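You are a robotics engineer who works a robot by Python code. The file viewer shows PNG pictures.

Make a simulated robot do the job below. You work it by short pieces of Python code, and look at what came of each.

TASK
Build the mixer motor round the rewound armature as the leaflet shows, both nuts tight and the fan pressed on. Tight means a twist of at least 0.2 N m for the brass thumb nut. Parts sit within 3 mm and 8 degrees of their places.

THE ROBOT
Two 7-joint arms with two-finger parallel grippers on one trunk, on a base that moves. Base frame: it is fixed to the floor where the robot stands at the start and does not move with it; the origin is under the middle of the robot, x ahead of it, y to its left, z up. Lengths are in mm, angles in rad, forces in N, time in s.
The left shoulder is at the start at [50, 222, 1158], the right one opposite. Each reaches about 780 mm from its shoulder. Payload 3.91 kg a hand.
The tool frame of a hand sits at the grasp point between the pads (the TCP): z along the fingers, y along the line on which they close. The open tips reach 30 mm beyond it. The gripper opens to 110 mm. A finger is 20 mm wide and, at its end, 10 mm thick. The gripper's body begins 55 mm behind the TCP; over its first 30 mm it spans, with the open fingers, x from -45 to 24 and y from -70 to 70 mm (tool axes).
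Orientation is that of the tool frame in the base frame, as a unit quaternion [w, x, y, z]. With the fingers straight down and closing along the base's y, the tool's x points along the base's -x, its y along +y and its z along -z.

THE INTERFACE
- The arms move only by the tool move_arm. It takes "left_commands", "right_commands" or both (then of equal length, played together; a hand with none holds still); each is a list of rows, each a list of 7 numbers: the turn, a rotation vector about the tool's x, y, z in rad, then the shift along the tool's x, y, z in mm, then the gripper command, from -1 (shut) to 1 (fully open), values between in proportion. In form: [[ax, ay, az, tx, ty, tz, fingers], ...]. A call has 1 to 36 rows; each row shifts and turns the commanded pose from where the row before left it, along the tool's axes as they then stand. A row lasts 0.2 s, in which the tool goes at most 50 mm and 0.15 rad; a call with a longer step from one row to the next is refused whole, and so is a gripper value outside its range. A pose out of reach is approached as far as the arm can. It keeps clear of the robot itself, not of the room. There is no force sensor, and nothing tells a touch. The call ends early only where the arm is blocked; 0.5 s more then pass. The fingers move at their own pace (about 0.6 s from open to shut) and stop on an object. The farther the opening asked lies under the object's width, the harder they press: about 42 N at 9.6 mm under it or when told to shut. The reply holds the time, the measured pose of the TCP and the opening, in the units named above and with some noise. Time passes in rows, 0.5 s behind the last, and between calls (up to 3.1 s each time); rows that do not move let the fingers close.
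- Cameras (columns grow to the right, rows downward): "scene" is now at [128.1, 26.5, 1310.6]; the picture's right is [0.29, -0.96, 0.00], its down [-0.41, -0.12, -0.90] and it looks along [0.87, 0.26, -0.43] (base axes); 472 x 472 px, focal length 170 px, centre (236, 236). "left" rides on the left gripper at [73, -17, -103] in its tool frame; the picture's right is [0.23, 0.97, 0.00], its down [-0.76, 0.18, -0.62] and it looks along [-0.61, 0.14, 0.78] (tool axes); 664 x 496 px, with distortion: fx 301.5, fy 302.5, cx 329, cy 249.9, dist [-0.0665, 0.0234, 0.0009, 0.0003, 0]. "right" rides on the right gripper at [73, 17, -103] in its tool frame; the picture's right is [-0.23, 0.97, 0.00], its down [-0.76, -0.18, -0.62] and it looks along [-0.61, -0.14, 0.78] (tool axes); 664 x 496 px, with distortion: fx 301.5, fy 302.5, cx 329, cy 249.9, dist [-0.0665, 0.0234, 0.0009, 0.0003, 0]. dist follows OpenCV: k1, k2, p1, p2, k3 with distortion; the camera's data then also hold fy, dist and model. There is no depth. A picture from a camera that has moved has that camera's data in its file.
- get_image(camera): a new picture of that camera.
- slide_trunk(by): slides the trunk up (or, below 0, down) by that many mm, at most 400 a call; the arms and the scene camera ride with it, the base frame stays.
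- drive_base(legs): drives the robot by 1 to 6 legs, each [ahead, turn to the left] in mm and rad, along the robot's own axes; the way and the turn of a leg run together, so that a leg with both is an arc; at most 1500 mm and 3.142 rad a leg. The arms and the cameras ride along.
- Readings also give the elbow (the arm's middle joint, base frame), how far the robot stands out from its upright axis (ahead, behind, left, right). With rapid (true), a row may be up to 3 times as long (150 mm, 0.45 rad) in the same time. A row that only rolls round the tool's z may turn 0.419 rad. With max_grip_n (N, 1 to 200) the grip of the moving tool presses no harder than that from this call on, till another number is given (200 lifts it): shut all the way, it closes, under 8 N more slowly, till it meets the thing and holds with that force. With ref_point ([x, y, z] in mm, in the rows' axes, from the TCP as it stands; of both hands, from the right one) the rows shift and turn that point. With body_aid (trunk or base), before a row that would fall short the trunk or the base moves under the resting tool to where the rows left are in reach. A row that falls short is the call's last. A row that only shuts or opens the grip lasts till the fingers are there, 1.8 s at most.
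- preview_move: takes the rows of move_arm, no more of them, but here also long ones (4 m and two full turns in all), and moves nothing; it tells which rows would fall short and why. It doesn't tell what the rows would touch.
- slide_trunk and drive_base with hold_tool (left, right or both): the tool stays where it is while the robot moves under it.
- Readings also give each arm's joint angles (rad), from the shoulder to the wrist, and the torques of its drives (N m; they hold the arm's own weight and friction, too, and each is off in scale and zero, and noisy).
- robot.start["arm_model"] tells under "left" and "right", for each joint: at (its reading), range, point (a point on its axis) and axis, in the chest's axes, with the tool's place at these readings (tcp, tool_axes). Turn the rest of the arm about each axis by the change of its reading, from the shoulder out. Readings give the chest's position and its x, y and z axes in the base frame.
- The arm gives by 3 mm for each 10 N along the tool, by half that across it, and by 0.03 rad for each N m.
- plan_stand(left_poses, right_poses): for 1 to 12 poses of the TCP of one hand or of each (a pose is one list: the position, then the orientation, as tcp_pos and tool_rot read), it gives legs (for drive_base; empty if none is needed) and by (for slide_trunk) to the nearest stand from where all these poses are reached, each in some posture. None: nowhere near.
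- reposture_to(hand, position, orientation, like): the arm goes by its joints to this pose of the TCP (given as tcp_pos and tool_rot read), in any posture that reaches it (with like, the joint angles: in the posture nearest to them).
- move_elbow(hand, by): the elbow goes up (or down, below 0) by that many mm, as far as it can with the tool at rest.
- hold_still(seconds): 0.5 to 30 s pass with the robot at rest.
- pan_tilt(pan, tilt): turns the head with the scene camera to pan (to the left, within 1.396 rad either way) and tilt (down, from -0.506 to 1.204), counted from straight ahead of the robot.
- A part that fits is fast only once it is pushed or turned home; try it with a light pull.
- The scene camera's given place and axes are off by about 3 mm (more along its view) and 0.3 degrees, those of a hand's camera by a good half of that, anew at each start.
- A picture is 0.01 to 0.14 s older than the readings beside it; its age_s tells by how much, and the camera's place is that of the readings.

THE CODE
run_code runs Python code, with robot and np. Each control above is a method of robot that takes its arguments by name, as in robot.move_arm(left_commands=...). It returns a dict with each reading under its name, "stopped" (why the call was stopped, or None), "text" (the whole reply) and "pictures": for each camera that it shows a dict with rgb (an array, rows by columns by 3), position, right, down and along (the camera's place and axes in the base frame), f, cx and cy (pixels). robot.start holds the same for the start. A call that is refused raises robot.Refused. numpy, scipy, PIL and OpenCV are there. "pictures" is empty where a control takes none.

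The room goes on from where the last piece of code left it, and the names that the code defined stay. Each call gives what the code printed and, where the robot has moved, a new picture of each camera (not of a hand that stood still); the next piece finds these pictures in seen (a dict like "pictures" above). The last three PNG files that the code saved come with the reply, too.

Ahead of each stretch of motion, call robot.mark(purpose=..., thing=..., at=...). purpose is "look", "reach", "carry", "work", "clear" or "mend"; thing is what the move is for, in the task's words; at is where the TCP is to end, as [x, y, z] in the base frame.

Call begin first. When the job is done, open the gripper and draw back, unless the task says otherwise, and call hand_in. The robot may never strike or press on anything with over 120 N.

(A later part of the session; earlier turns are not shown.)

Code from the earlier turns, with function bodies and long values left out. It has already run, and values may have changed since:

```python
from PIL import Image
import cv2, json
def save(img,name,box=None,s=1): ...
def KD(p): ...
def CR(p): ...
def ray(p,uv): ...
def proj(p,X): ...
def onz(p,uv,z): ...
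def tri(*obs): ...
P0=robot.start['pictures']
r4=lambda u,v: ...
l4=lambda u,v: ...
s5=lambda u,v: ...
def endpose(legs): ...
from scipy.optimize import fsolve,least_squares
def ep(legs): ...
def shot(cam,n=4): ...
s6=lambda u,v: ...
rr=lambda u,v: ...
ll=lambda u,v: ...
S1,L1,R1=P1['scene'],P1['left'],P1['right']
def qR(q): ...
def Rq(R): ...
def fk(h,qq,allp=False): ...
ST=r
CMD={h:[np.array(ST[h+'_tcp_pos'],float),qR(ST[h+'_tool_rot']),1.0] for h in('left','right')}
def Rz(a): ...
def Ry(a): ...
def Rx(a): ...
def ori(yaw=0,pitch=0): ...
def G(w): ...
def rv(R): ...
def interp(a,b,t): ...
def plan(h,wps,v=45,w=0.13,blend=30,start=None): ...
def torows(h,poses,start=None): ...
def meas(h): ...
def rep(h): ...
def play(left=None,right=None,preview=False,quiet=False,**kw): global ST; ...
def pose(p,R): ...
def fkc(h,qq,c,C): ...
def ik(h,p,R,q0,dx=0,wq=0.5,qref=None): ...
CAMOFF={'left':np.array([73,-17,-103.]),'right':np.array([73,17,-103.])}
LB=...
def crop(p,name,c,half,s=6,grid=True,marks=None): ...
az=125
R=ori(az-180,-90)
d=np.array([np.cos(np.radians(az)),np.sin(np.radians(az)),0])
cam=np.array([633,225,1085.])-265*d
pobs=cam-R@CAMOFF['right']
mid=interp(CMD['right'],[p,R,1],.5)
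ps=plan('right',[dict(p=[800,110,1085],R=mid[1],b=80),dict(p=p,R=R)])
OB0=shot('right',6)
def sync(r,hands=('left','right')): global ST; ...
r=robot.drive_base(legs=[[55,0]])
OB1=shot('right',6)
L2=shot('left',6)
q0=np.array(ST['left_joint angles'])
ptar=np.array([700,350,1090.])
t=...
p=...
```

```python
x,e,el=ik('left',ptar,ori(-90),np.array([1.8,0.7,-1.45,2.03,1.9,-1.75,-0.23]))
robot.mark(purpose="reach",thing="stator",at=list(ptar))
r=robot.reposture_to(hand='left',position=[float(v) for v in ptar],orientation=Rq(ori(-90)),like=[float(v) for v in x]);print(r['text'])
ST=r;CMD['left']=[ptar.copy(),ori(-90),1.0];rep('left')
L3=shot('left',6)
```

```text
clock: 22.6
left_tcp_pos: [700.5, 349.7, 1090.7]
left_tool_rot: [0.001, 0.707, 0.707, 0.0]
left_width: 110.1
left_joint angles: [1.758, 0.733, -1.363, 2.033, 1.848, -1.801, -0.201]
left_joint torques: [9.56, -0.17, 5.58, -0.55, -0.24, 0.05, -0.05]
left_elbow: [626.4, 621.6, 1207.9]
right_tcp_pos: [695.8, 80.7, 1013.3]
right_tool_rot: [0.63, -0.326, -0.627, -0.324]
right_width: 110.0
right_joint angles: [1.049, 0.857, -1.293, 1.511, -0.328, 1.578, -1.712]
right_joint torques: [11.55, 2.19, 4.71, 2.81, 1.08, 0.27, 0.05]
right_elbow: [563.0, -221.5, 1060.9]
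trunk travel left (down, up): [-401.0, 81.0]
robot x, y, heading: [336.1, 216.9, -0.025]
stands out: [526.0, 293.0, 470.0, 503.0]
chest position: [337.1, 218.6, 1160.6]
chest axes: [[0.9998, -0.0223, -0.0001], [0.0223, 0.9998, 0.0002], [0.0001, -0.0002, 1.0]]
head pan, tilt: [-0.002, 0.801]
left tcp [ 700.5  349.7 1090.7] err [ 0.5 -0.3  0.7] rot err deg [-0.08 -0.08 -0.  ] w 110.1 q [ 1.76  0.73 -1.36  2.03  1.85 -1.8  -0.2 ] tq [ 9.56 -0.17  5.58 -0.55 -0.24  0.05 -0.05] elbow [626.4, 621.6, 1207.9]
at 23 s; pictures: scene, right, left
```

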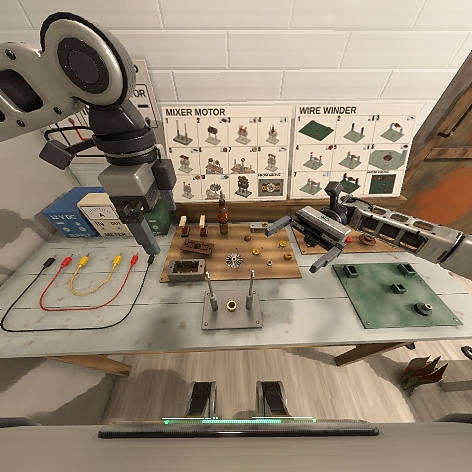

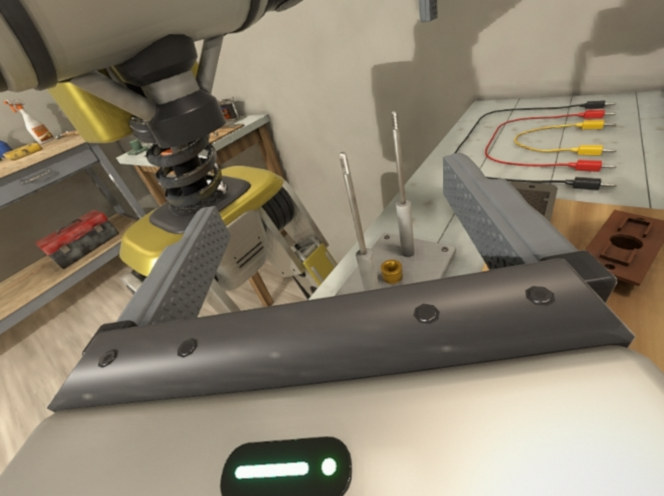

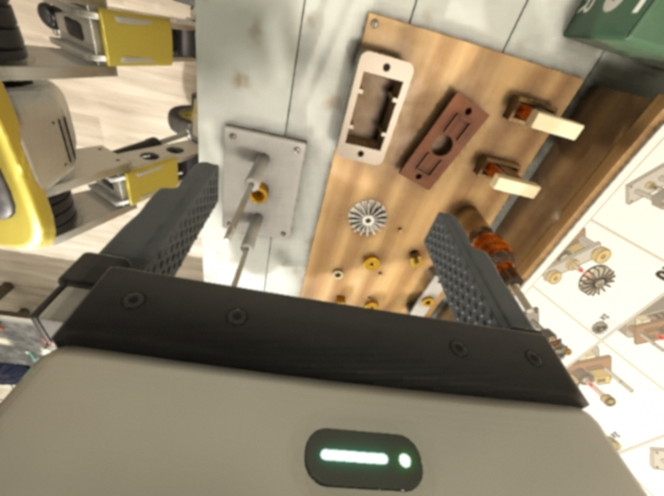

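```python
V={'L0':(P0['left'],'left'),'R0':(P0['right'],'right'),'L1':(L1,'left'),'R1':(R1,'right'),'LB':(LB,'right'),'OB0':(OB0,'right'),'OB1':(OB1,'right'),'L2':(L2,'left'),'L3':(L3,'left')}
PT={'SR':[745.7,314,860],'SL':[745.2,402.5,860],'PR':[827.7,297,845],'PL':[849.9,382.6,845],'fan':[789,214.5,835],'brL':[931,141,849],'sBL':[674.2,289.5,829],'sFL':[596,289.8,829],'tFL':[727,433.5,826]}
PT['sBR']=onz(R1,rr(383,241),829);PT['nut1']=onz(R1,rr(414,651),838);PT['nut2']=onz(R1,rr(206,775),838);PT['spc']=onz(R1,rr(291,563),832);PT['brR']=onz(R1,rr(279,928),849);PT['tBR']=onz(R1,rr(232,972),826)
OBS={}
CAL={'left':np.zeros(6),'right':np.zeros(6)}
def corr(p,h,cal=None):
    c=CAL[h] if cal is None else cal
    R=CR(p);o=dict(p);R2=R@cv2.Rodrigues(c[3:]*1e-3)[0]
    o['position']=np.array(p['position'])+R@c[:3];o['right'],o['down'],o['along']=R2.T;return o
def cv(n): return corr(*V[n])
def blob(p,uv,rad,dark=True,it=4):
    g=p['rgb'].astype(float).mean(2);uv=np.array(uv,float);H,W=g.shape
    yy,xx=np.mgrid[0:H,0:W]
    for _ in range(it):
        x0,y0=int(uv[0]),int(uv[1]);k=int(rad+4)
        sl=(slice(max(0,y0-k),y0+k+1),slice(max(0,x0-k),x0+k+1))
        d=np.hypot(xx[sl]-uv[0],yy[sl]-uv[1]);a=g[sl] if dark else -g[sl]
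        m=d<=rad;ring=(d>rad-1)&(d<=rad+.5)
        bg=np.median(a[ring]);lo=a[m].min()
        w=np.clip((bg-a)/(bg-lo+1e-6)-.25,0,.5)*m
        if w.sum()==0: break
        uv=np.array([(w*xx[sl]).sum(),(w*yy[sl]).sum()])/w.sum()
    return uv
def montage(items,name,half=10,s=8,cols=8):
    tiles=[]
    for lab,p,uv,mk in items:
        im=crop(p,None,uv,half,s,grid=False,marks=mk)
        cv2.putText(im,lab,(2,12),0,.42,(0,0,255),1,cv2.LINE_AA);cv2.putText(im,'%.1f,%.1f'%tuple(uv),(2,im.shape[0]-4),0,.42,(0,0,255),1,cv2.LINE_AA);tiles.append(cv2.copyMakeBorder(im,1,1,1,1,cv2.BORDER_CONSTANT))
    while len(tiles)%cols: tiles.append(np.zeros_like(tiles[0]))
    Image.fromarray(np.vstack([np.hstack(tiles[i:i+cols]) for i in range(0,len(tiles),cols)])).save(name)
def bodymask(h,uv):
    u,v=uv
    if h=='right': return v< 325-(u-110)*(325-262)/(560-110)-4
    return v<268+(u-110)*(330-268)/(540-110)-4
items=[];CAND={}
for n,X in PT.items():
    for vn,(p,h) in V.items():
        if (np.array(X)-p['position'])@p['along']<30: continue
        uv=proj(p,X)
        if not(4<uv[0]<660 and 3<uv[1]<490 and bodymask(h,uv)): continue
        dist=(np.array(X)-p['position'])@p['along']
        u2=blob(p,uv,301*(6.5 if n!='spc' else 6)/dist+1);CAND[(n,vn)]=u2
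        items.append((n+' '+vn,p,u2,[u2]))
print(len(items));montage(items,'a.png',10,8,10)
```

```text
67
at 23 s; pictures: a.png
```

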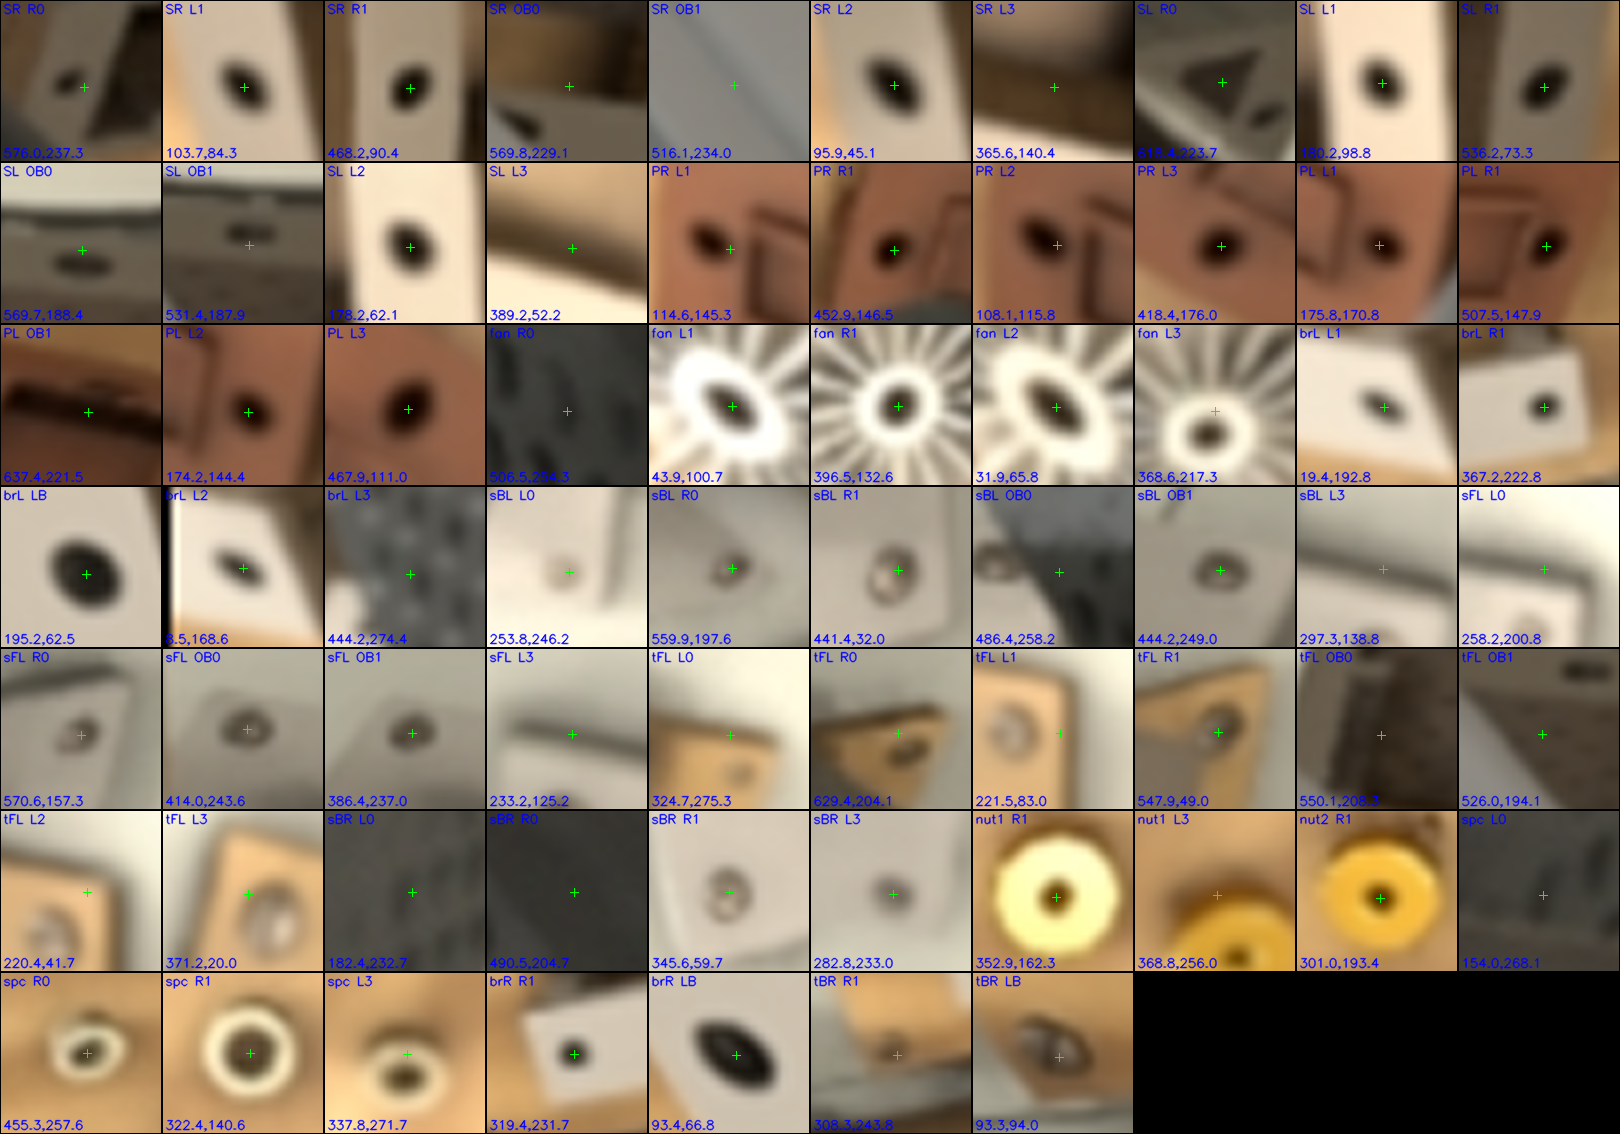

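```python
def add(n,vn,uv,rad=None,sig=0.35):
    if rad: uv=blob(V[vn][0],uv,rad)
    OBS[(n,vn)]=(np.array(uv,float),sig)
for k in [('SR','L1'),('SR','R1'),('SR','L2'),('SL','L1'),('SL','R1'),('SL','L2'),('PR','R1'),('PR','L3'),('PL','R1'),('PL','L2'),('PL','L3'),('fan','L1'),('fan','R1'),('fan','L2'),('brL','L1'),('brL','R1'),('brL','LB'),('brL','L2'),('nut1','R1'),('nut2','R1'),('spc','R0'),('spc','R1'),('brR','R1'),('brR','LB')]:
    add(*k,CAND[k])
add('SR','R0',(574.0,236.7),sig=.5);add('SL','R0',(624.0,227.8),sig=.5);add('SL','OB0',(569.8,190.3));add('SL','OB1',(531.5,186.5))
add('SR','L3',(361,153),5.5);add('SL','L3',(387,67),6);add('PR','L1',(112.1,144.4),4);add('PR','L2',(106.2,115.4),4);add('PL','L1',(176.7,170.9),4)
add('fan','L3',(367.9,220.3),4);add('nut1','L3',(371.4,263.8),3.2);add('spc','L3',(337.5,274.7),4)
for n,vn,uv in [('sBL','L0',(253.1,246.2)),('sBL','R0',(559.5,197.8)),('sBL','R1',(440.6,32.6)),('sBL','OB1',(444.2,249.3)),('sFL','R0',(570.0,157.4)),('sFL','OB0',(414.0,243.6)),('sFL','OB1',(386.3,237.0)),('sBR','R1',(345.5,60.0)),('sBR','L3',(282.8,233.2)),('tFL','R1',(548.1,48.8)),('tFL','L1',(215.8,83.0)),('tFL','L3',(374.2,23.1)),('tFL','L2',(216.2,47.3)),('tFL','R0',(630.6,206.3)),('tFL','L0',(325.9,280.4))]:
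    add(n,vn,uv,sig=.6)
add('sFL','L3',(232,135),5,.6);add('sBL','L3',(297,150),5,.6);add('sFL','L0',(256.4,208.6),4,.6)
VD={}
def BA(verbose=True):
    cnt={}
    for (n,vn) in OBS: cnt[n]=cnt.get(n,0)+1
    names=[n for n in cnt if cnt[n]>=2];vs=sorted({vn for (n,vn) in OBS if n in names})
    for n in names:
        if n not in PT: PT[n]=tri(*[(V[vn][0],o[0]) for (m,vn),o in OBS.items() if m==n])[0]
    x0=np.r_[CAL['left'],CAL['right'],np.zeros(6*len(vs)),np.concatenate([PT[n] for n in names])]
    byv={vn:[(names.index(n),o) for (n,v2),o in OBS.items() if v2==vn and n in names] for vn in vs}
    def f(x,full=False):
        cal={'left':x[:6],'right':x[6:12]};dv=x[12:12+6*len(vs)].reshape(-1,6);X=x[12+6*len(vs):].reshape(-1,3);res=[];out={}
        for j,vn in enumerate(vs):
            p,h=V[vn];c=corr(p,h,cal[h]+dv[j]);uv=np.atleast_2d(proj(c,X[[i for i,o in byv[vn]]]))
            for (i,o),u in zip(byv[vn],uv): res.append((u-o[0])/o[1]);out[(names[i],vn)]=u-o[0]
        if full: return out
        pr=np.array([1.5,1.5,2,3,3,3.])
        return np.r_[np.concatenate(res),x[:6]/pr,x[6:12]/pr,(dv/np.array([.2,.2,.2,.7,.7,.7])).ravel()]
    s=least_squares(f,x0,loss='soft_l1',f_scale=2.5);x=s.x
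    CAL['left'],CAL['right']=x[:6].copy(),x[6:12].copy()
    sd=np.sqrt(np.diag(np.linalg.inv(s.jac.T@s.jac)))
    for j,vn in enumerate(vs): VD[vn]=x[12+6*j:18+6*j]
    k=12+6*len(vs)
    for i,n in enumerate(names):
        PT[n]=x[k+3*i:k+3*i+3].copy()
        if verbose is True or (verbose and n in verbose): print(n,PT[n],'sd',sd[k+3*i:k+3*i+3],cnt[n])
    print('CAL',CAL,'sd',sd[:12]);out=f(x,True)
    print('rms',np.sqrt(np.mean([v**2 for v in out.values()])),'big',{k:v for k,v in out.items() if np.linalg.norm(v)>0.9})
BA()
items=[]
for n,X in (('pL',[633,269.5,998]),('pR',[633,181,998]),('stL',[633,269.5,900]),('stR',[633,181,900]),('brg',[634,225,845])):
    for vn in ('R0','R1','OB0','OB1','L0','L3'):
        uv=proj(cv(vn),X);items.append((n+' '+vn,V[vn][0],uv,[uv]))
montage(items,'a.png',16,8,6)
```

```text
SR [744.91 311.27 865.05] sd [0.41 0.48 0.71] 5
SL [744.6  399.39 865.31] sd [0.35 0.41 0.51] 7
PR [826.22 294.88 848.59] sd [0.55 0.58 0.93] 4
PL [848.91 379.45 848.87] sd [0.58 0.51 0.94] 4
fan [787.21 213.28 840.04] sd [0.56 0.69 1.  ] 4
brL [927.39 141.03 855.68] sd [0.89 0.9  1.29] 4
nut1 [816.3  139.11 842.1 ] sd [0.82 0.86 1.48] 2
spc [771.94 100.41 836.62] sd [0.71 0.72 1.06] 3
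brR [924.17  53.36 856.33] sd [1.07 1.17 1.87] 2
sBL [673.12 287.38 833.48] sd [0.56 0.61 0.85] 5
sFL [595.55 287.22 833.92] sd [0.57 0.6  0.76] 5
sBR [674.35 159.35 833.29] sd [0.76 0.97 1.98] 2
tFL [726.85 430.74 829.77] sd [0.46 0.47 0.95] 6
CAL {'left': array([-0.17,  0.08, -3.17,  4.03, -2.37, -2.85]), 'right': array([-0.22,  1.38,  3.39,  1.08,  0.8 ,  0.95])} sd [0.73 0.95 0.64 2.06 1.61 1.46 0.87 0.86 0.72 1.88 1.6  1.42]
rms 0.19711228431824995 big {}
at 23 s; pictures: a.png
```

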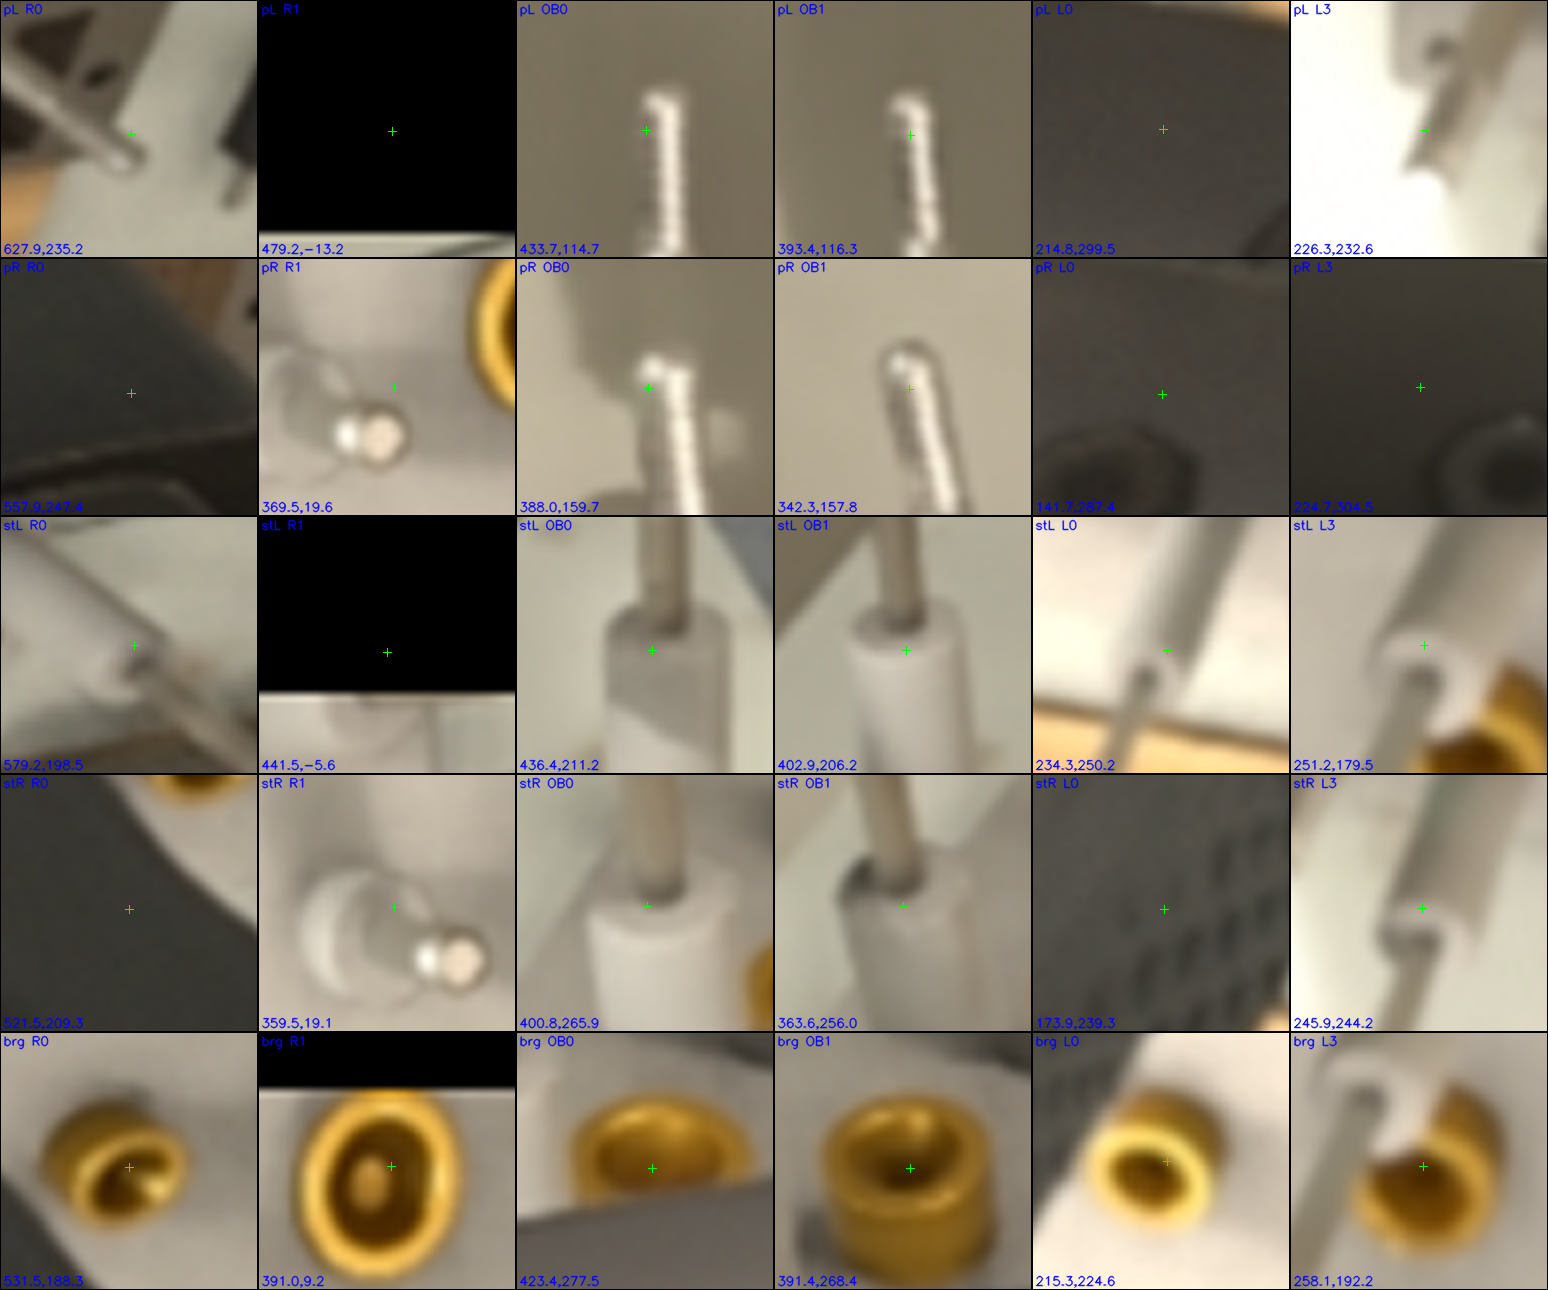

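```python
for n,vn,uv in [('pL','R0',(627.3,238.3)),('pR','R1',(367.9,26.0)),('pL','OB0',(435.7,110.7)),('pL','OB1',(393.0,112.0)),('pR','OB0',(390.0,156.7)),('pR','OB1',(341.9,153.6)),('pL','L3',(226.3,239.2)),
 ('stL','OB0',(438.3,208.2)),('stL','OB1',(402.5,202.6)),('stL','L3',(251.0,184.2)),('stL','L0',(231.9,254.2)),('stR','L3',(245.6,248.3)),('stR','OB0',(402.5,264.3)),('stR','OB1',(363.4,253.2)),('stR','R1',(357.9,22.6)),
 ('brg','R1',(389.6,11.3)),('brg','R0',(531.5,189.7)),('brg','OB1',(390.9,266.5)),('brg','L0',(213.0,226.1)),('brg','L3',(258.1,196))]: add(n,vn,uv,sig=.5)
BA(['pL','pR','stL','stR','brg','SL','SR','sBL','sFL','tFL'])
def ortho(p,c,z,half=(60,60),s=8,name=None,marks=None,grid=10):
    "top view of plane z; picture up=+x, left=+y"
    H,W=int(2*half[0]*s),int(2*half[1]*s)
    ii,jj=np.mgrid[0:H,0:W];X=np.stack([c[0]+half[0]-(ii+.5)/s,c[1]+half[1]-(jj+.5)/s,np.full(ii.shape,float(z))],-1).reshape(-1,3)
    Xc=(X-p['position'])@CR(p);K,D=KD(p);x=Xc[:,0]/Xc[:,2];y=Xc[:,1]/Xc[:,2];r2=x*x+y*y;k=1+D[0]*r2+D[1]*r2*r2
    u=K[0,0]*(x*k+2*D[2]*x*y+D[3]*(r2+2*x*x))+K[0,2];v=K[1,1]*(y*k+D[2]*(r2+2*y*y)+2*D[3]*x*y)+K[1,2]
    im=cv2.remap(p['rgb'],u.reshape(H,W).astype(np.float32),v.reshape(H,W).astype(np.float32),cv2.INTER_CUBIC)
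    f=lambda P:np.stack([(c[1]+half[1]-P[:,1])*s-.5,(c[0]+half[0]-P[:,0])*s-.5],1)
    if grid:
        for y in np.arange(np.ceil((c[1]-half[1])/grid)*grid,c[1]+half[1],grid):
            J=int((c[1]+half[1]-y)*s);cv2.line(im,(J,0),(J,8),(0,0,255),1);cv2.putText(im,'%d'%y,(J-12,20),0,.38,(0,0,255),1,cv2.LINE_AA)
        for x in np.arange(np.ceil((c[0]-half[0])/grid)*grid,c[0]+half[0],grid):
            I=int((c[0]+half[0]-x)*s);cv2.line(im,(0,I),(8,I),(0,0,255),1);cv2.putText(im,'%d'%x,(10,I+4),0,.38,(0,0,255),1,cv2.LINE_AA)
    for m in (marks or []):
        pts=f(np.atleast_2d(np.array(m,float)))
        if len(pts)==1: cv2.drawMarker(im,tuple(int(round(v)) for v in pts[0]),(0,255,0),cv2.MARKER_CROSS,11,1)
        else: cv2.polylines(im,[np.round(pts*16).astype(np.int32)],False,(0,255,0),1,cv2.LINE_AA,4)
    if name: Image.fromarray(im).save(name)
    return im
def stack(ims,name,ax=0):
    if ax==0: W=max(i.shape[1] for i in ims);ims=[np.pad(i,((0,2),(0,W-i.shape[1]),(0,0))) for i in ims]
    else: H=max(i.shape[0] for i in ims);ims=[np.pad(i,((0,H-i.shape[0]),(0,2),(0,0))) for i in ims]
    Image.fromarray(np.concatenate(ims,ax)).save(name)
c=(PT['SL']+PT['SR'])/2;print(c)
stack([ortho(cv(v),[745,355],c[2],(40,70),8) for v in('L3','R1')],'a.png')
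crop(L3,'b.png',(520,160),(80,75),8);
```

```text
SR [744.87 311.36 865.03] sd [0.38 0.46 0.68] 5
SL [744.57 399.45 865.3 ] sd [0.32 0.39 0.5 ] 7
sBL [673.14 287.43 833.33] sd [0.52 0.59 0.84] 5
sFL [595.52 287.25 833.93] sd [0.54 0.59 0.74] 5
tFL [726.82 430.77 829.82] sd [0.44 0.46 0.93] 6
pL [ 634.81  266.77 1002.4 ] sd [0.42 0.57 0.47] 4
pR [ 635.83  178.36 1002.19] sd [0.44 0.63 0.57] 3
stL [634.78 267.4  905.92] sd [0.47 0.54 0.58] 4
stR [634.92 178.97 905.02] sd [0.49 0.56 0.65] 4
brg [634.95 222.75 849.35] sd [0.49 0.53 0.72] 5
CAL {'left': array([-0.01, -0.09, -2.92,  4.04, -2.75, -3.05]), 'right': array([-0.37,  0.99,  3.26,  0.35,  0.96,  1.37])} sd [0.65 0.86 0.56 1.93 1.51 1.25 0.72 0.73 0.62 1.74 1.31 1.22]
rms 0.2198560273551549 big {}
[744.72 355.41 865.17]
b.png origin 440 85 scale 8
at 23 s; pictures: a.png, b.png
```

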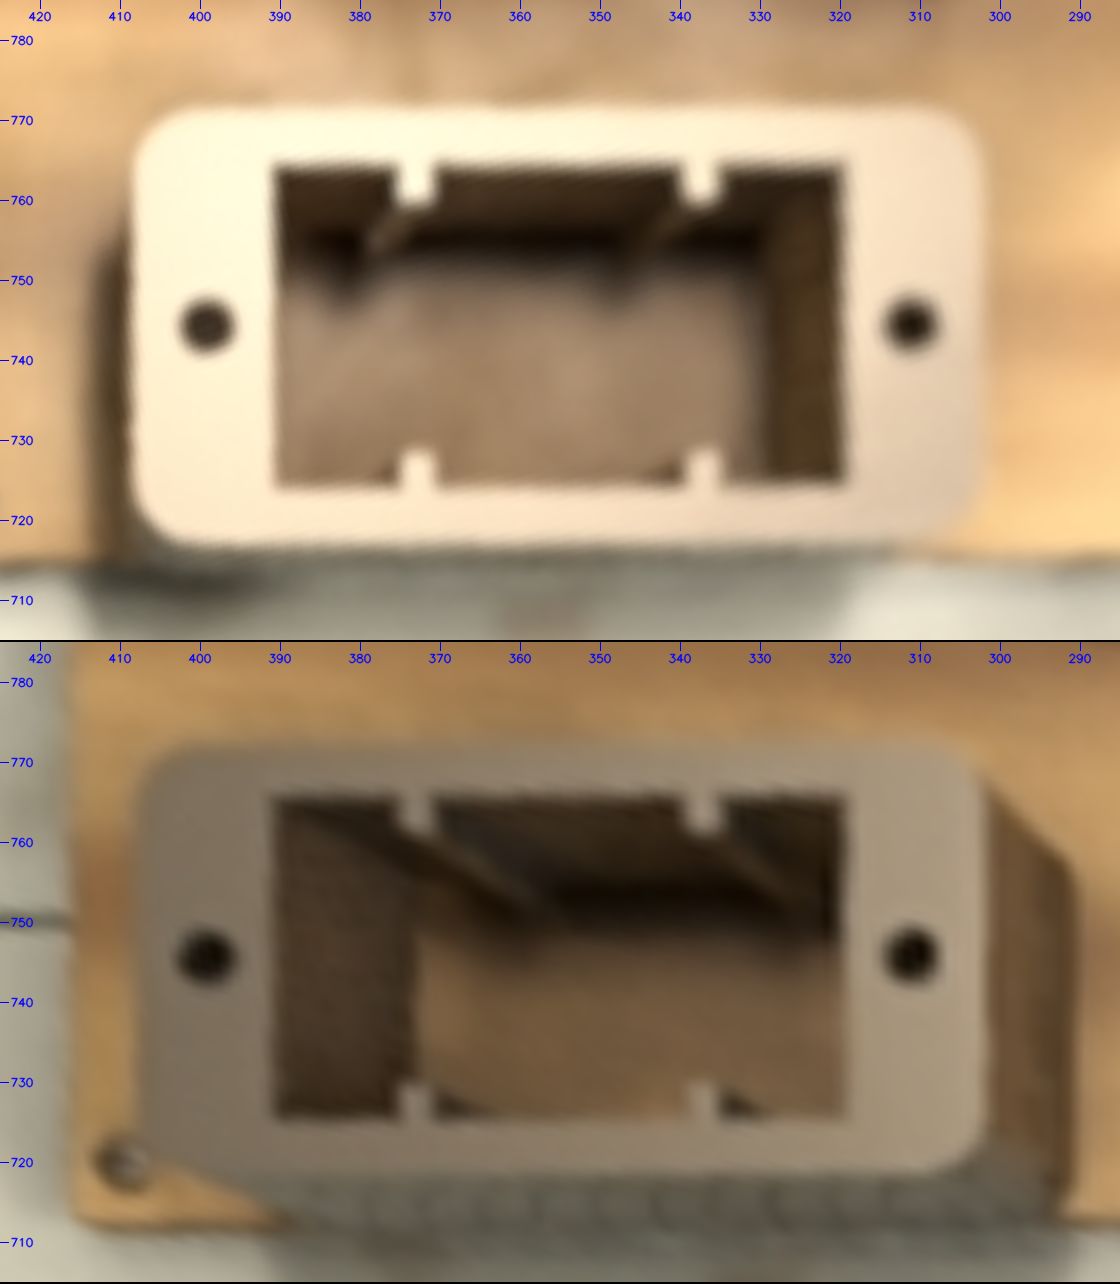

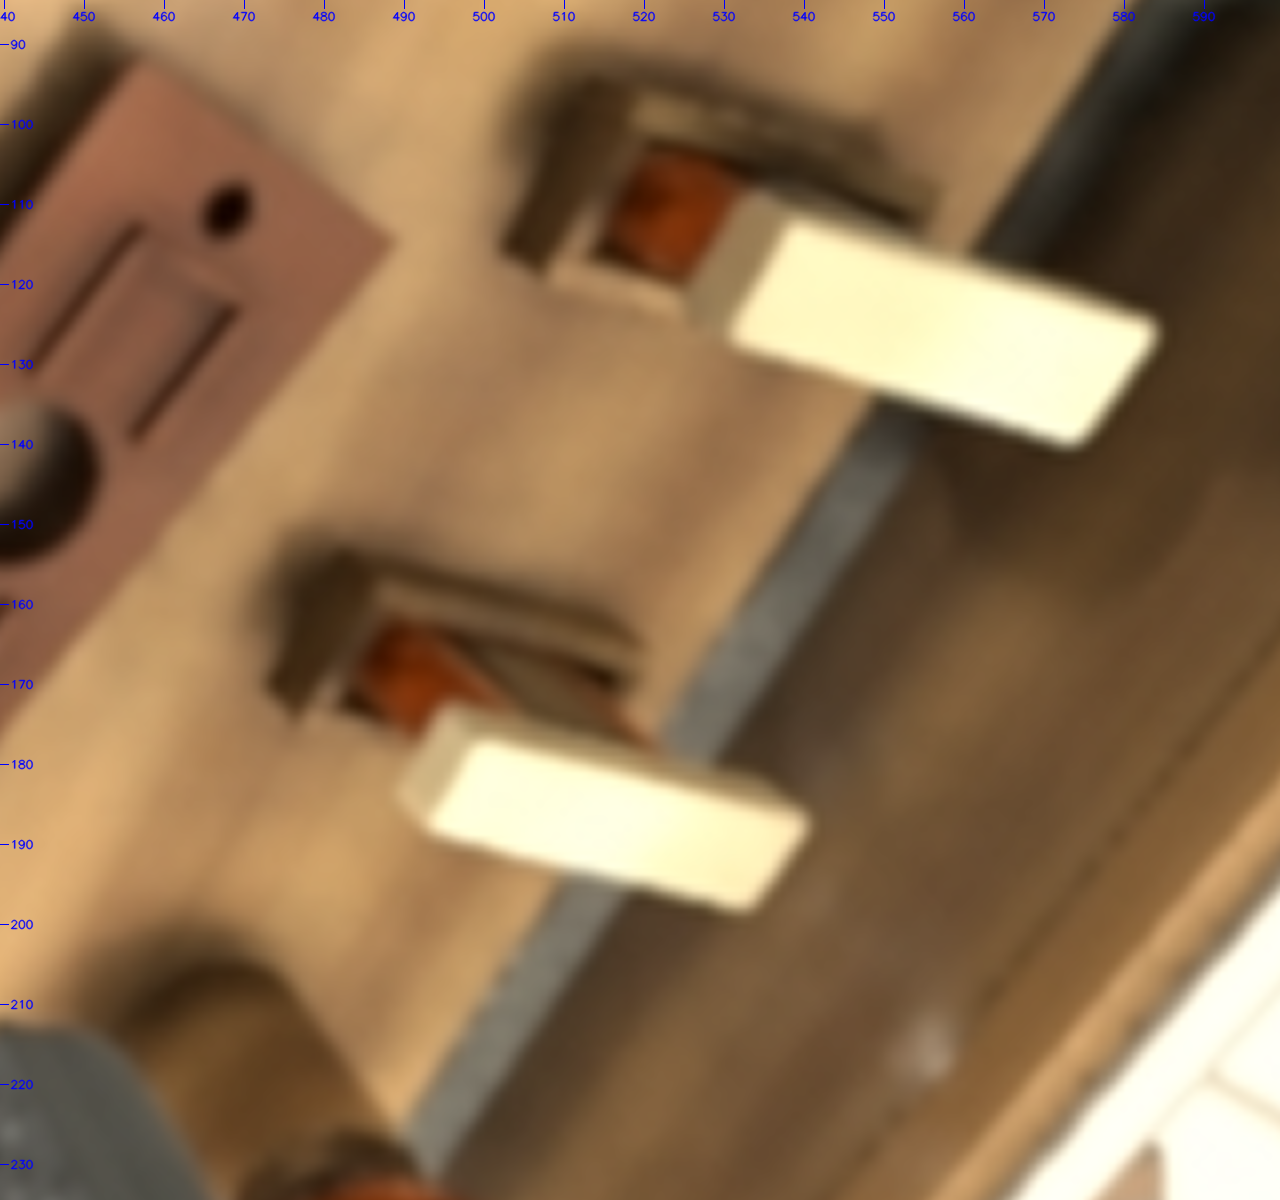

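```python
def go(h,wps,resync=True,check=False,v=45,w=0.13,blend=30,hold=0,**kw):
    if resync:
        p,R=meas(h);CMD[h]=[p,R,CMD[h][2]]
    ps=plan(h,wps,v=v,w=w,blend=blend);ps=ps+[ps[-1]]*hold
    if check:
        t=robot.preview_move(**{h+'_commands':torows(h,ps[:36])})['text']
        if 'every row' not in t: raise Exception(t)
    return play(**{h:ps},**kw)
def view(name,h,n=6):
    p=shot(h,n);p['tcp'],p['R']=meas(h);V[name]=(p,h);return cv(name)
robot.mark(purpose="reach",thing="stator",at=[744.7,355.4,878])
go('left',[dict(p=[744.7,355.4,990],R=ori(-89.8),g=G(80),b=40),dict(p=[744.7,355.4,925])],check=True)
c=view('L4','left')
ortho(c,[745,355],865.2,(45,70),8,'a.png',marks=[PT['SL'],PT['SR']]);
```

```text
left tcp [742.8 356.  922.8] err [-1.9  0.6 -2.2] rot err deg [ 0.08  0.08 -0.2 ] w 79.9 q [ 1.49  0.74 -1.63  1.94  1.47 -1.49 -0.34] tq [10.53  0.82  5.86  1.23 -0.11  0.03 -0.01] elbow [628.9, 618.8, 1136.7]
at 24 s; pictures: scene, left, a.png
```

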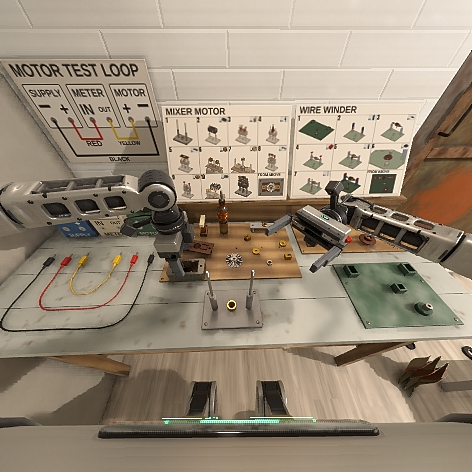

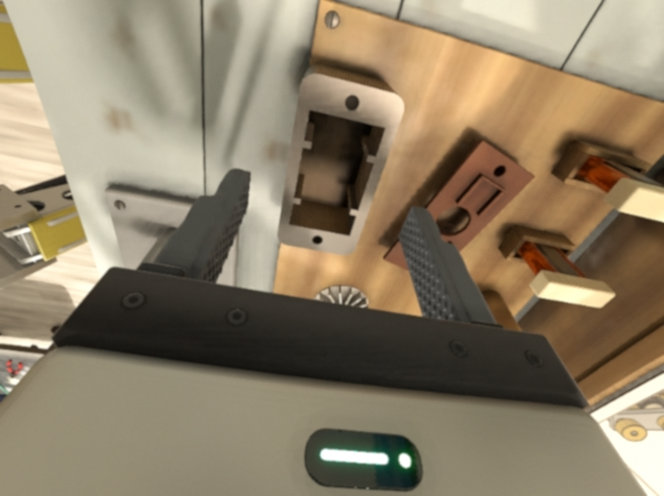

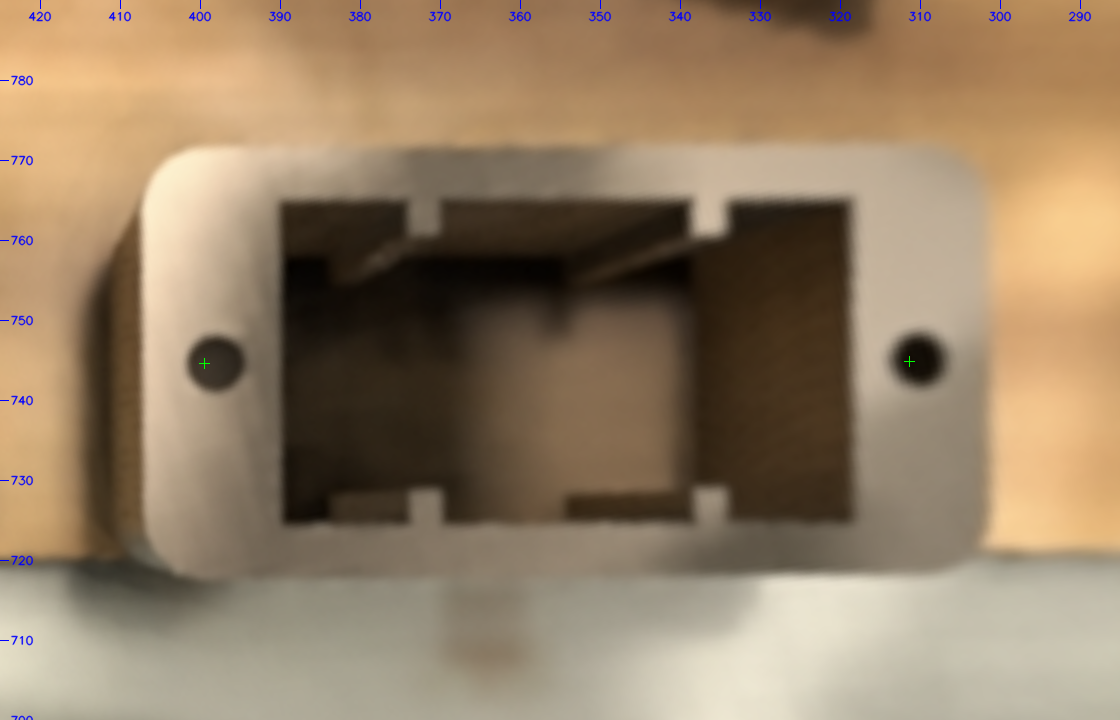

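```python
print(V['L4'][0]['position'],V['L4'][0]['along'],V['L4'][0]['age_s'],seen['left']['position'],seen['left']['along'])
for i in range(3):
    g=robot.get_image(camera='left');p=g['pictures']['left'];print(g['text'],g['taken'],p['position'],np.round(p['along'],4).tolist(),p['age_s'])
print(ST['text'])
```

```text
[ 726.6  427.2 1026.4] [ 0.14 -0.61 -0.78] 0.044 [ 726.6  427.2 1026.4] [ 0.14 -0.61 -0.78]
taken  [ 726.6  427.2 1026.4] [0.1415, -0.6061, -0.7827] 0.044
taken  [ 726.6  427.2 1026.4] [0.1415, -0.6061, -0.7827] 0.044
taken  [ 726.6  427.2 1026.4] [0.1415, -0.6061, -0.7827] 0.044
clock: 24.1
left_tcp_pos: [742.8, 356.0, 922.8]
left_tool_rot: [-0.001, 0.707, 0.707, 0.0]
left_width: 79.9
left_joint angles: [1.487, 0.737, -1.627, 1.939, 1.473, -1.491, -0.34]
left_joint torques: [10.53, 0.82, 5.86, 1.23, -0.11, 0.03, -0.01]
left_elbow: [628.9, 618.8, 1136.7]
right_tcp_pos: [695.6, 80.8, 1013.3]
right_tool_rot: [0.629, -0.327, -0.627, -0.325]
right_width: 110.0
right_joint angles: [1.056, 0.86, -1.3, 1.515, -0.321, 1.576, -1.712]
right_joint torques: [12.1, 2.1, 4.6, 2.78, 1.15, 0.22, 0.03]
right_elbow: [560.3, -221.1, 1058.2]
left joints allow a turn about the tool's z of: [2.618, -3.316]
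trunk travel left (down, up): [-401.0, 81.0]
robot x, y, heading: [336.1, 216.9, -0.025]
stands out: [526.0, 293.0, 467.0, 503.0]
chest position: [336.4, 218.2, 1159.1]
chest axes: [[0.9998, -0.0223, 0.0001], [0.0223, 0.9998, 0.0001], [-0.0001, -0.0001, 1.0]]
head pan, tilt: [-0.002, 0.801]
at 24 s; pictures: none, as the robot has not moved
```

```python
tmp=[]
for i in range(3):
    r=robot.hold_still(seconds=0.5);ST=r
    p=robot.get_image(camera='left')['pictures']['left'];tmp.append(p)
    print(r['clock'],r['left_tcp_pos'],r['left_tool_rot'],p['position'],np.round(p['along'],4).tolist(),blob(p,(352,102),10),r['left_joint torques'],r['chest position'])
print(blob(V['L4'][0],(352,102),10))
```

```text
24.6 [742.9, 356.1, 923.2] [0.0, 0.707, 0.707, -0.001] [ 726.6  427.4 1026.8] [0.1418, -0.6061, -0.7826] [351.3  103.44] [10.44, 0.77, 5.59, 0.57, -0.14, 0.1, -0.08] [336.5, 218.2, 1159.1]
25.1 [742.9, 356.2, 923.2] [-0.001, 0.707, 0.707, 0.0] [ 726.6  427.4 1026.8] [0.142, -0.6061, -0.7826] [351.23 103.52] [9.9, 0.68, 5.72, 0.7, -0.19, 0.12, -0.06] [336.5, 218.2, 1159.1]
25.6 [742.9, 356.2, 923.2] [-0.001, 0.707, 0.707, 0.0] [ 726.6  427.4 1026.8] [0.1419, -0.606, -0.7827] [351.29 103.53] [10.07, 0.11, 5.81, 0.81, -0.17, 0.12, -0.08] [336.5, 218.2, 1159.1]
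[351.48 103.27]
at 26 s; pictures: scene
```

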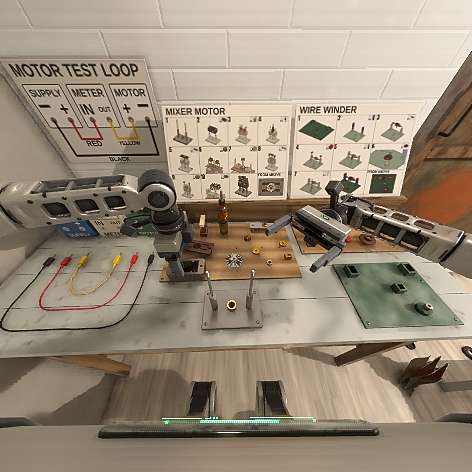

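```python
def settle(t=0.5):
    global ST
    ST=robot.hold_still(seconds=t);return ST
def view(name,h):
    p=dict(robot.get_image(camera=h)['pictures'][h]);p['tcp'],p['R']=meas(h);V[name]=(p,h);return cv(name)
c=view('L4','left');p=V['L4'][0]
add('SL','L4',(351.3,103.5),10,.25);add('SR','L4',(317,240),7,.25);add('PL','L4',(500,171),8.5,.3);add('tFL','L4',(331.8,20),None,1.0);add('sFL','L4',(119.5,205),7,.6)
montage([(n,p,OBS[(n,'L4')][0],[OBS[(n,'L4')][0]]) for n in('SL','SR','PL','tFL','sFL')],'a.png',16,8,5)
BA(['pL','pR','stL','stR','brg','SL','SR','PL','PR','sFL','tFL']);print({k:v for k,v in VD.items()})
```

```text
SR [744.71 311.17 865.12] sd [0.33 0.44 0.61] 6
SL [744.37 398.94 865.62] sd [0.29 0.37 0.49] 8
PR [826.02 294.73 848.81] sd [0.49 0.54 0.87] 4
PL [848.8  379.54 848.83] sd [0.53 0.46 0.86] 5
sFL [595.49 287.08 833.82] sd [0.48 0.47 0.61] 6
tFL [726.77 430.45 829.95] sd [0.39 0.41 0.92] 7
pL [ 634.61  266.81 1002.36] sd [0.41 0.56 0.46] 4
pR [ 635.76  178.15 1002.28] sd [0.44 0.62 0.57] 3
stL [634.66 267.24 905.95] sd [0.46 0.53 0.58] 4
stR [634.88 178.7  905.15] sd [0.49 0.55 0.65] 4
brg [634.9  222.46 849.51] sd [0.48 0.51 0.71] 5
CAL {'left': array([ 0.21, -1.31, -3.51,  1.12, -3.57, -3.39]), 'right': array([-0.49,  0.92,  3.08, -0.3 ,  0.84,  0.77])} sd [0.46 0.68 0.48 1.54 1.23 1.19 0.72 0.73 0.61 1.7  1.31 1.18]
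rms 0.24324064130985038 big {('sBL', 'L3'): array([0.57, 0.71])}
{'L0': array([ 0.04, -0.09,  0.01,  0.55,  0.27,  0.09]), 'L1': array([-0.18,  0.18, -0.02, -0.69, -0.71, -1.03]), 'L2': array([-0.05, -0.07, -0.02,  0.41, -0.31,  0.42]), 'L3': array([ 0.14,  0.13,  0.11, -0.58,  0.67, -0.01]), 'LB': array([ 0.04,  0.08,  0.07, -0.42,  0.23, -0.02]), 'OB0': array([-0.21, -0.12,  0.1 ,  0.19, -1.59, -0.07]), 'OB1': array([ 0.11,  0.19,  0.01, -0.63,  0.41,  0.18]), 'R0': array([ 0.02,  0.03, -0.02, -0.15,  0.11,  0.12]), 'R1': array([ 0.02, -0.17, -0.15,  1.13,  0.5 , -0.16]), 'L4': array([ 0.04, -0.17, -0.11,  0.34, -0.1 ,  0.24])}
at 26 s; pictures: a.png
```

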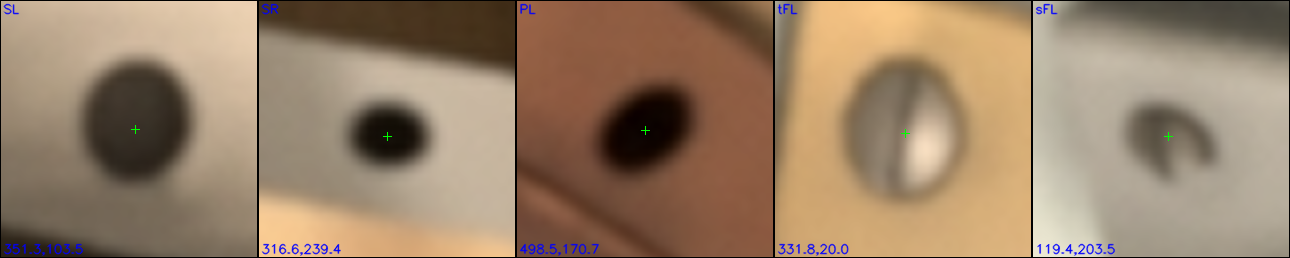

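```python
from scipy.ndimage import map_coordinates,gaussian_filter1d
def gray(p,ch=None):
    a=p['rgb'].astype(float)
    return a.mean(2) if ch is None else a@np.array(ch,float)
def circ(p,X0,r0,sign=1,span=None,arc=(0,360),ch=None,fixr=False,it=3,n=48):
    "edge-fit a level circle; sign=+1: brighter outside, -1: darker outside, 0: either"
    g=gray(p,ch);c=np.array(X0,float);r=r0;span=span or max(1.6,.45*r0)
    th=np.radians(np.linspace(arc[0],arc[1],n,endpoint=False));U=np.stack([np.cos(th),np.sin(th),0*th],1)
    for _ in range(it):
        rs=np.linspace(max(r-span,.2),r+span,61)
        X=c+U[:,None,:]*rs[None,:,None];uv=proj(p,X.reshape(-1,3))
        I=map_coordinates(g,[uv[:,1],uv[:,0]],order=3,mode='nearest').reshape(n,-1)
        d=gaussian_filter1d(I,3,axis=1,order=1,mode='nearest');d=np.abs(d) if sign==0 else d*sign
        w=np.clip(d-.5*d.max(1,keepdims=True),0,None)+1e-9
        k=d.argmax(1);w=w*(np.abs(np.arange(61)[None]-k[:,None])<14)
        re=(w*rs).sum(1)/w.sum(1);E=c[:2]+U[:,:2]*re[:,None]
        s=least_squares(lambda v:np.linalg.norm(E-v[:2],axis=1)-(r0 if fixr else v[2]),[c[0],c[1],r],loss='soft_l1',f_scale=.15)
        c[:2]=s.x[:2];r=r0 if fixr else s.x[2]
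    return c,r,float(np.sqrt(np.mean(s.fun**2)))
def addc(n,vn,r0,X0=None,sig=.22,**k):
    p=cv(vn);X0=PT[n] if X0 is None else np.array(X0,float)
    c,r,e=circ(p,X0,r0,**k);OBS[(n,vn)]=(proj(p,c),sig);return c,r,e
for (n,vn),(uv,sg) in list(OBS.items()):
    if n in('SL','SR','PL','PR','brL','brR','fan') and vn not in('R0','OB0','OB1'):
        c,r,e=addc(n,vn,3.4,onz(cv(vn),uv,PT[n][2]));print(n,vn,c,round(r,2),round(e,2),OBS[(n,vn)][0]-uv)
BA(['pL','pR','stL','stR','brg','SL','SR','PL','PR','sFL','tFL'])
```

```text
SR L1 [743.79 312.22 865.12] 2.8 0.09 [-0.01 -0.05]
SR R1 [745.69 310.73 865.12] 3.16 0.1 [-0.02 -0.01]
SR L2 [745.15 311.35 865.12] 2.96 0.12 [0.12 0.2 ]
SL L1 [743.28 400.43 865.62] 2.77 0.08 [0.06 0.04]
SL R1 [745.28 398.56 865.62] 3.2 0.14 [-0.  0.]
SL L2 [744.37 399.55 865.62] 2.84 0.08 [-0.04 -0.06]
PR R1 [826.71 293.99 848.81] 3.13 0.34 [-0.22 -0.04]
PR L3 [825.44 294.82 848.81] 2.89 0.08 [-0.2   0.16]
PL R1 [849.72 379.28 848.83] 3.36 0.2 [0.24 0.07]
PL L2 [849.26 379.69 848.83] 2.93 0.11 [0.44 0.06]
PL L3 [848.45 379.77 848.83] 3.15 0.08 [ 0.08 -0.11]
fan L1 [786.21 214.2  840.2 ] 3.4 0.14 [-0.08  0.14]
fan R1 [787.92 212.72 840.2 ] 3.55 0.1 [0.   0.07]
fan L2 [787.7  212.88 840.2 ] 3.49 0.14 [-0.11  0.06]
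brL L1 [926.17 141.92 856.38] 2.95 0.24 [0.01 0.08]
brL R1 [927.52 140.57 856.38] 2.86 0.19 [ 0.01 -0.09]
brL LB [926.52 140.84 856.38] 3.55 0.05 [-0.03  0.08]
brL L2 [928.81 140.27 856.38] 2.99 0.33 [-0.31  0.21]
brR R1 [924.71  52.69 856.62] 3.01 0.23 [-0.04  0.04]
brR LB [923.71  53.13 856.62] 3.52 0.05 [-0.05  0.01]
SR L3 [744.3  311.44 865.12] 2.83 0.09 [ 0.07 -0.07]
SL L3 [743.91 399.44 865.62] 3.11 0.07 [-0.01  0.03]
PR L1 [824.77 295.53 848.81] 2.83 0.11 [-0.1 -0.1]
PR L2 [826.48 294.55 848.81] 2.99 0.09 [-0.19 -0.03]
PL L1 [847.76 380.34 848.83] 2.72 0.11 [0.33 0.15]
fan L3 [786.5  213.28 840.2 ] 3.1 0.09 [-0.03  0.02]
SL L4 [744.35 399.01 865.62] 3.49 0.07 [ 0.22 -1.01]
SR L4 [744.92 310.96 865.12] 3.15 0.07 [ 0.3  -0.07]
PL L4 [848.86 379.57 848.83] 3.54 0.1 [ 0.1  -0.07]
SR [744.67 311.06 865.12] sd [0.31 0.39 0.53] 6
SL [744.23 399.06 865.43] sd [0.27 0.34 0.46] 8
PR [825.79 294.36 848.82] sd [0.41 0.46 0.68] 4
PL [848.62 379.54 849.09] sd [0.42 0.41 0.67] 5
sFL [595.35 286.97 833.78] sd [0.47 0.47 0.6 ] 6
tFL [726.65 430.32 830.05] sd [0.38 0.4  0.9 ] 7
pL [ 634.43  266.72 1002.38] sd [0.39 0.54 0.45] 4
pR [ 635.62  178.05 1002.29] sd [0.43 0.61 0.55] 3
stL [634.53 267.13 905.92] sd [0.45 0.52 0.56] 4
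stR [634.75 178.6  905.07] sd [0.48 0.54 0.63] 4
brg [634.78 222.36 849.44] sd [0.47 0.5  0.7 ] 5
CAL {'left': array([-0.14, -1.04, -3.44,  1.71, -3.35, -2.67]), 'right': array([-0.58,  0.92,  2.91, -0.6 ,  0.81,  0.41])} sd [0.41 0.63 0.42 1.41 1.12 1.11 0.7  0.7  0.55 1.66 1.28 1.11]
rms 0.22634741961909463 big {('sBL', 'L3'): array([0.58, 0.73])}
at 26 s; pictures: none, as the robot has not moved
```

```python
go('left',[dict(p=[744.45,355.05,878.5],R=ori(-89.7),g=G(72))],v=22)
robot.mark(purpose="reach",thing="stator",at=[744.45,355.05,878.5])
def grip(h,w=None,rows=2,**kw):
    g=-1.0 if w is None else G(w)
    return play(**{h:[[CMD[h][0],CMD[h][1],g]]*rows},**kw)
grip('left',rows=2)
c=view('L5','left')
for n in('SL','SR'): print(n,circ(c,PT[n],3.4))
```

```text
left tcp [745.3 355.7 880.3] err [0.85 0.65 1.8 ] rot err deg [0.08 0.08 0.02] w 71.8 q [ 1.4   0.72 -1.67  1.89  1.38 -1.42 -0.35] tq [ 9.65  0.49  5.43  1.05 -0.25  0.21 -0.06] elbow [629.7, 613.2, 1117.8]
left tcp [745.2 355.6 880.1] err [0.75 0.55 1.6 ] rot err deg [0.16 0.16 0.02] w 53.6 q [ 1.4   0.72 -1.67  1.89  1.39 -1.42 -0.35] tq [10.26  0.75  5.66  1.55 -0.25  0.15  0.01] elbow [629.7, 613.2, 1117.8]
SL (array([743.67, 400.6 , 865.43]), np.float64(3.5108285586056716), 0.02329967751198626)
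SR (array([743.98, 312.93, 865.12]), np.float64(3.2218351057980295), 0.09092599850074787)
at 27 s; pictures: scene, left
```

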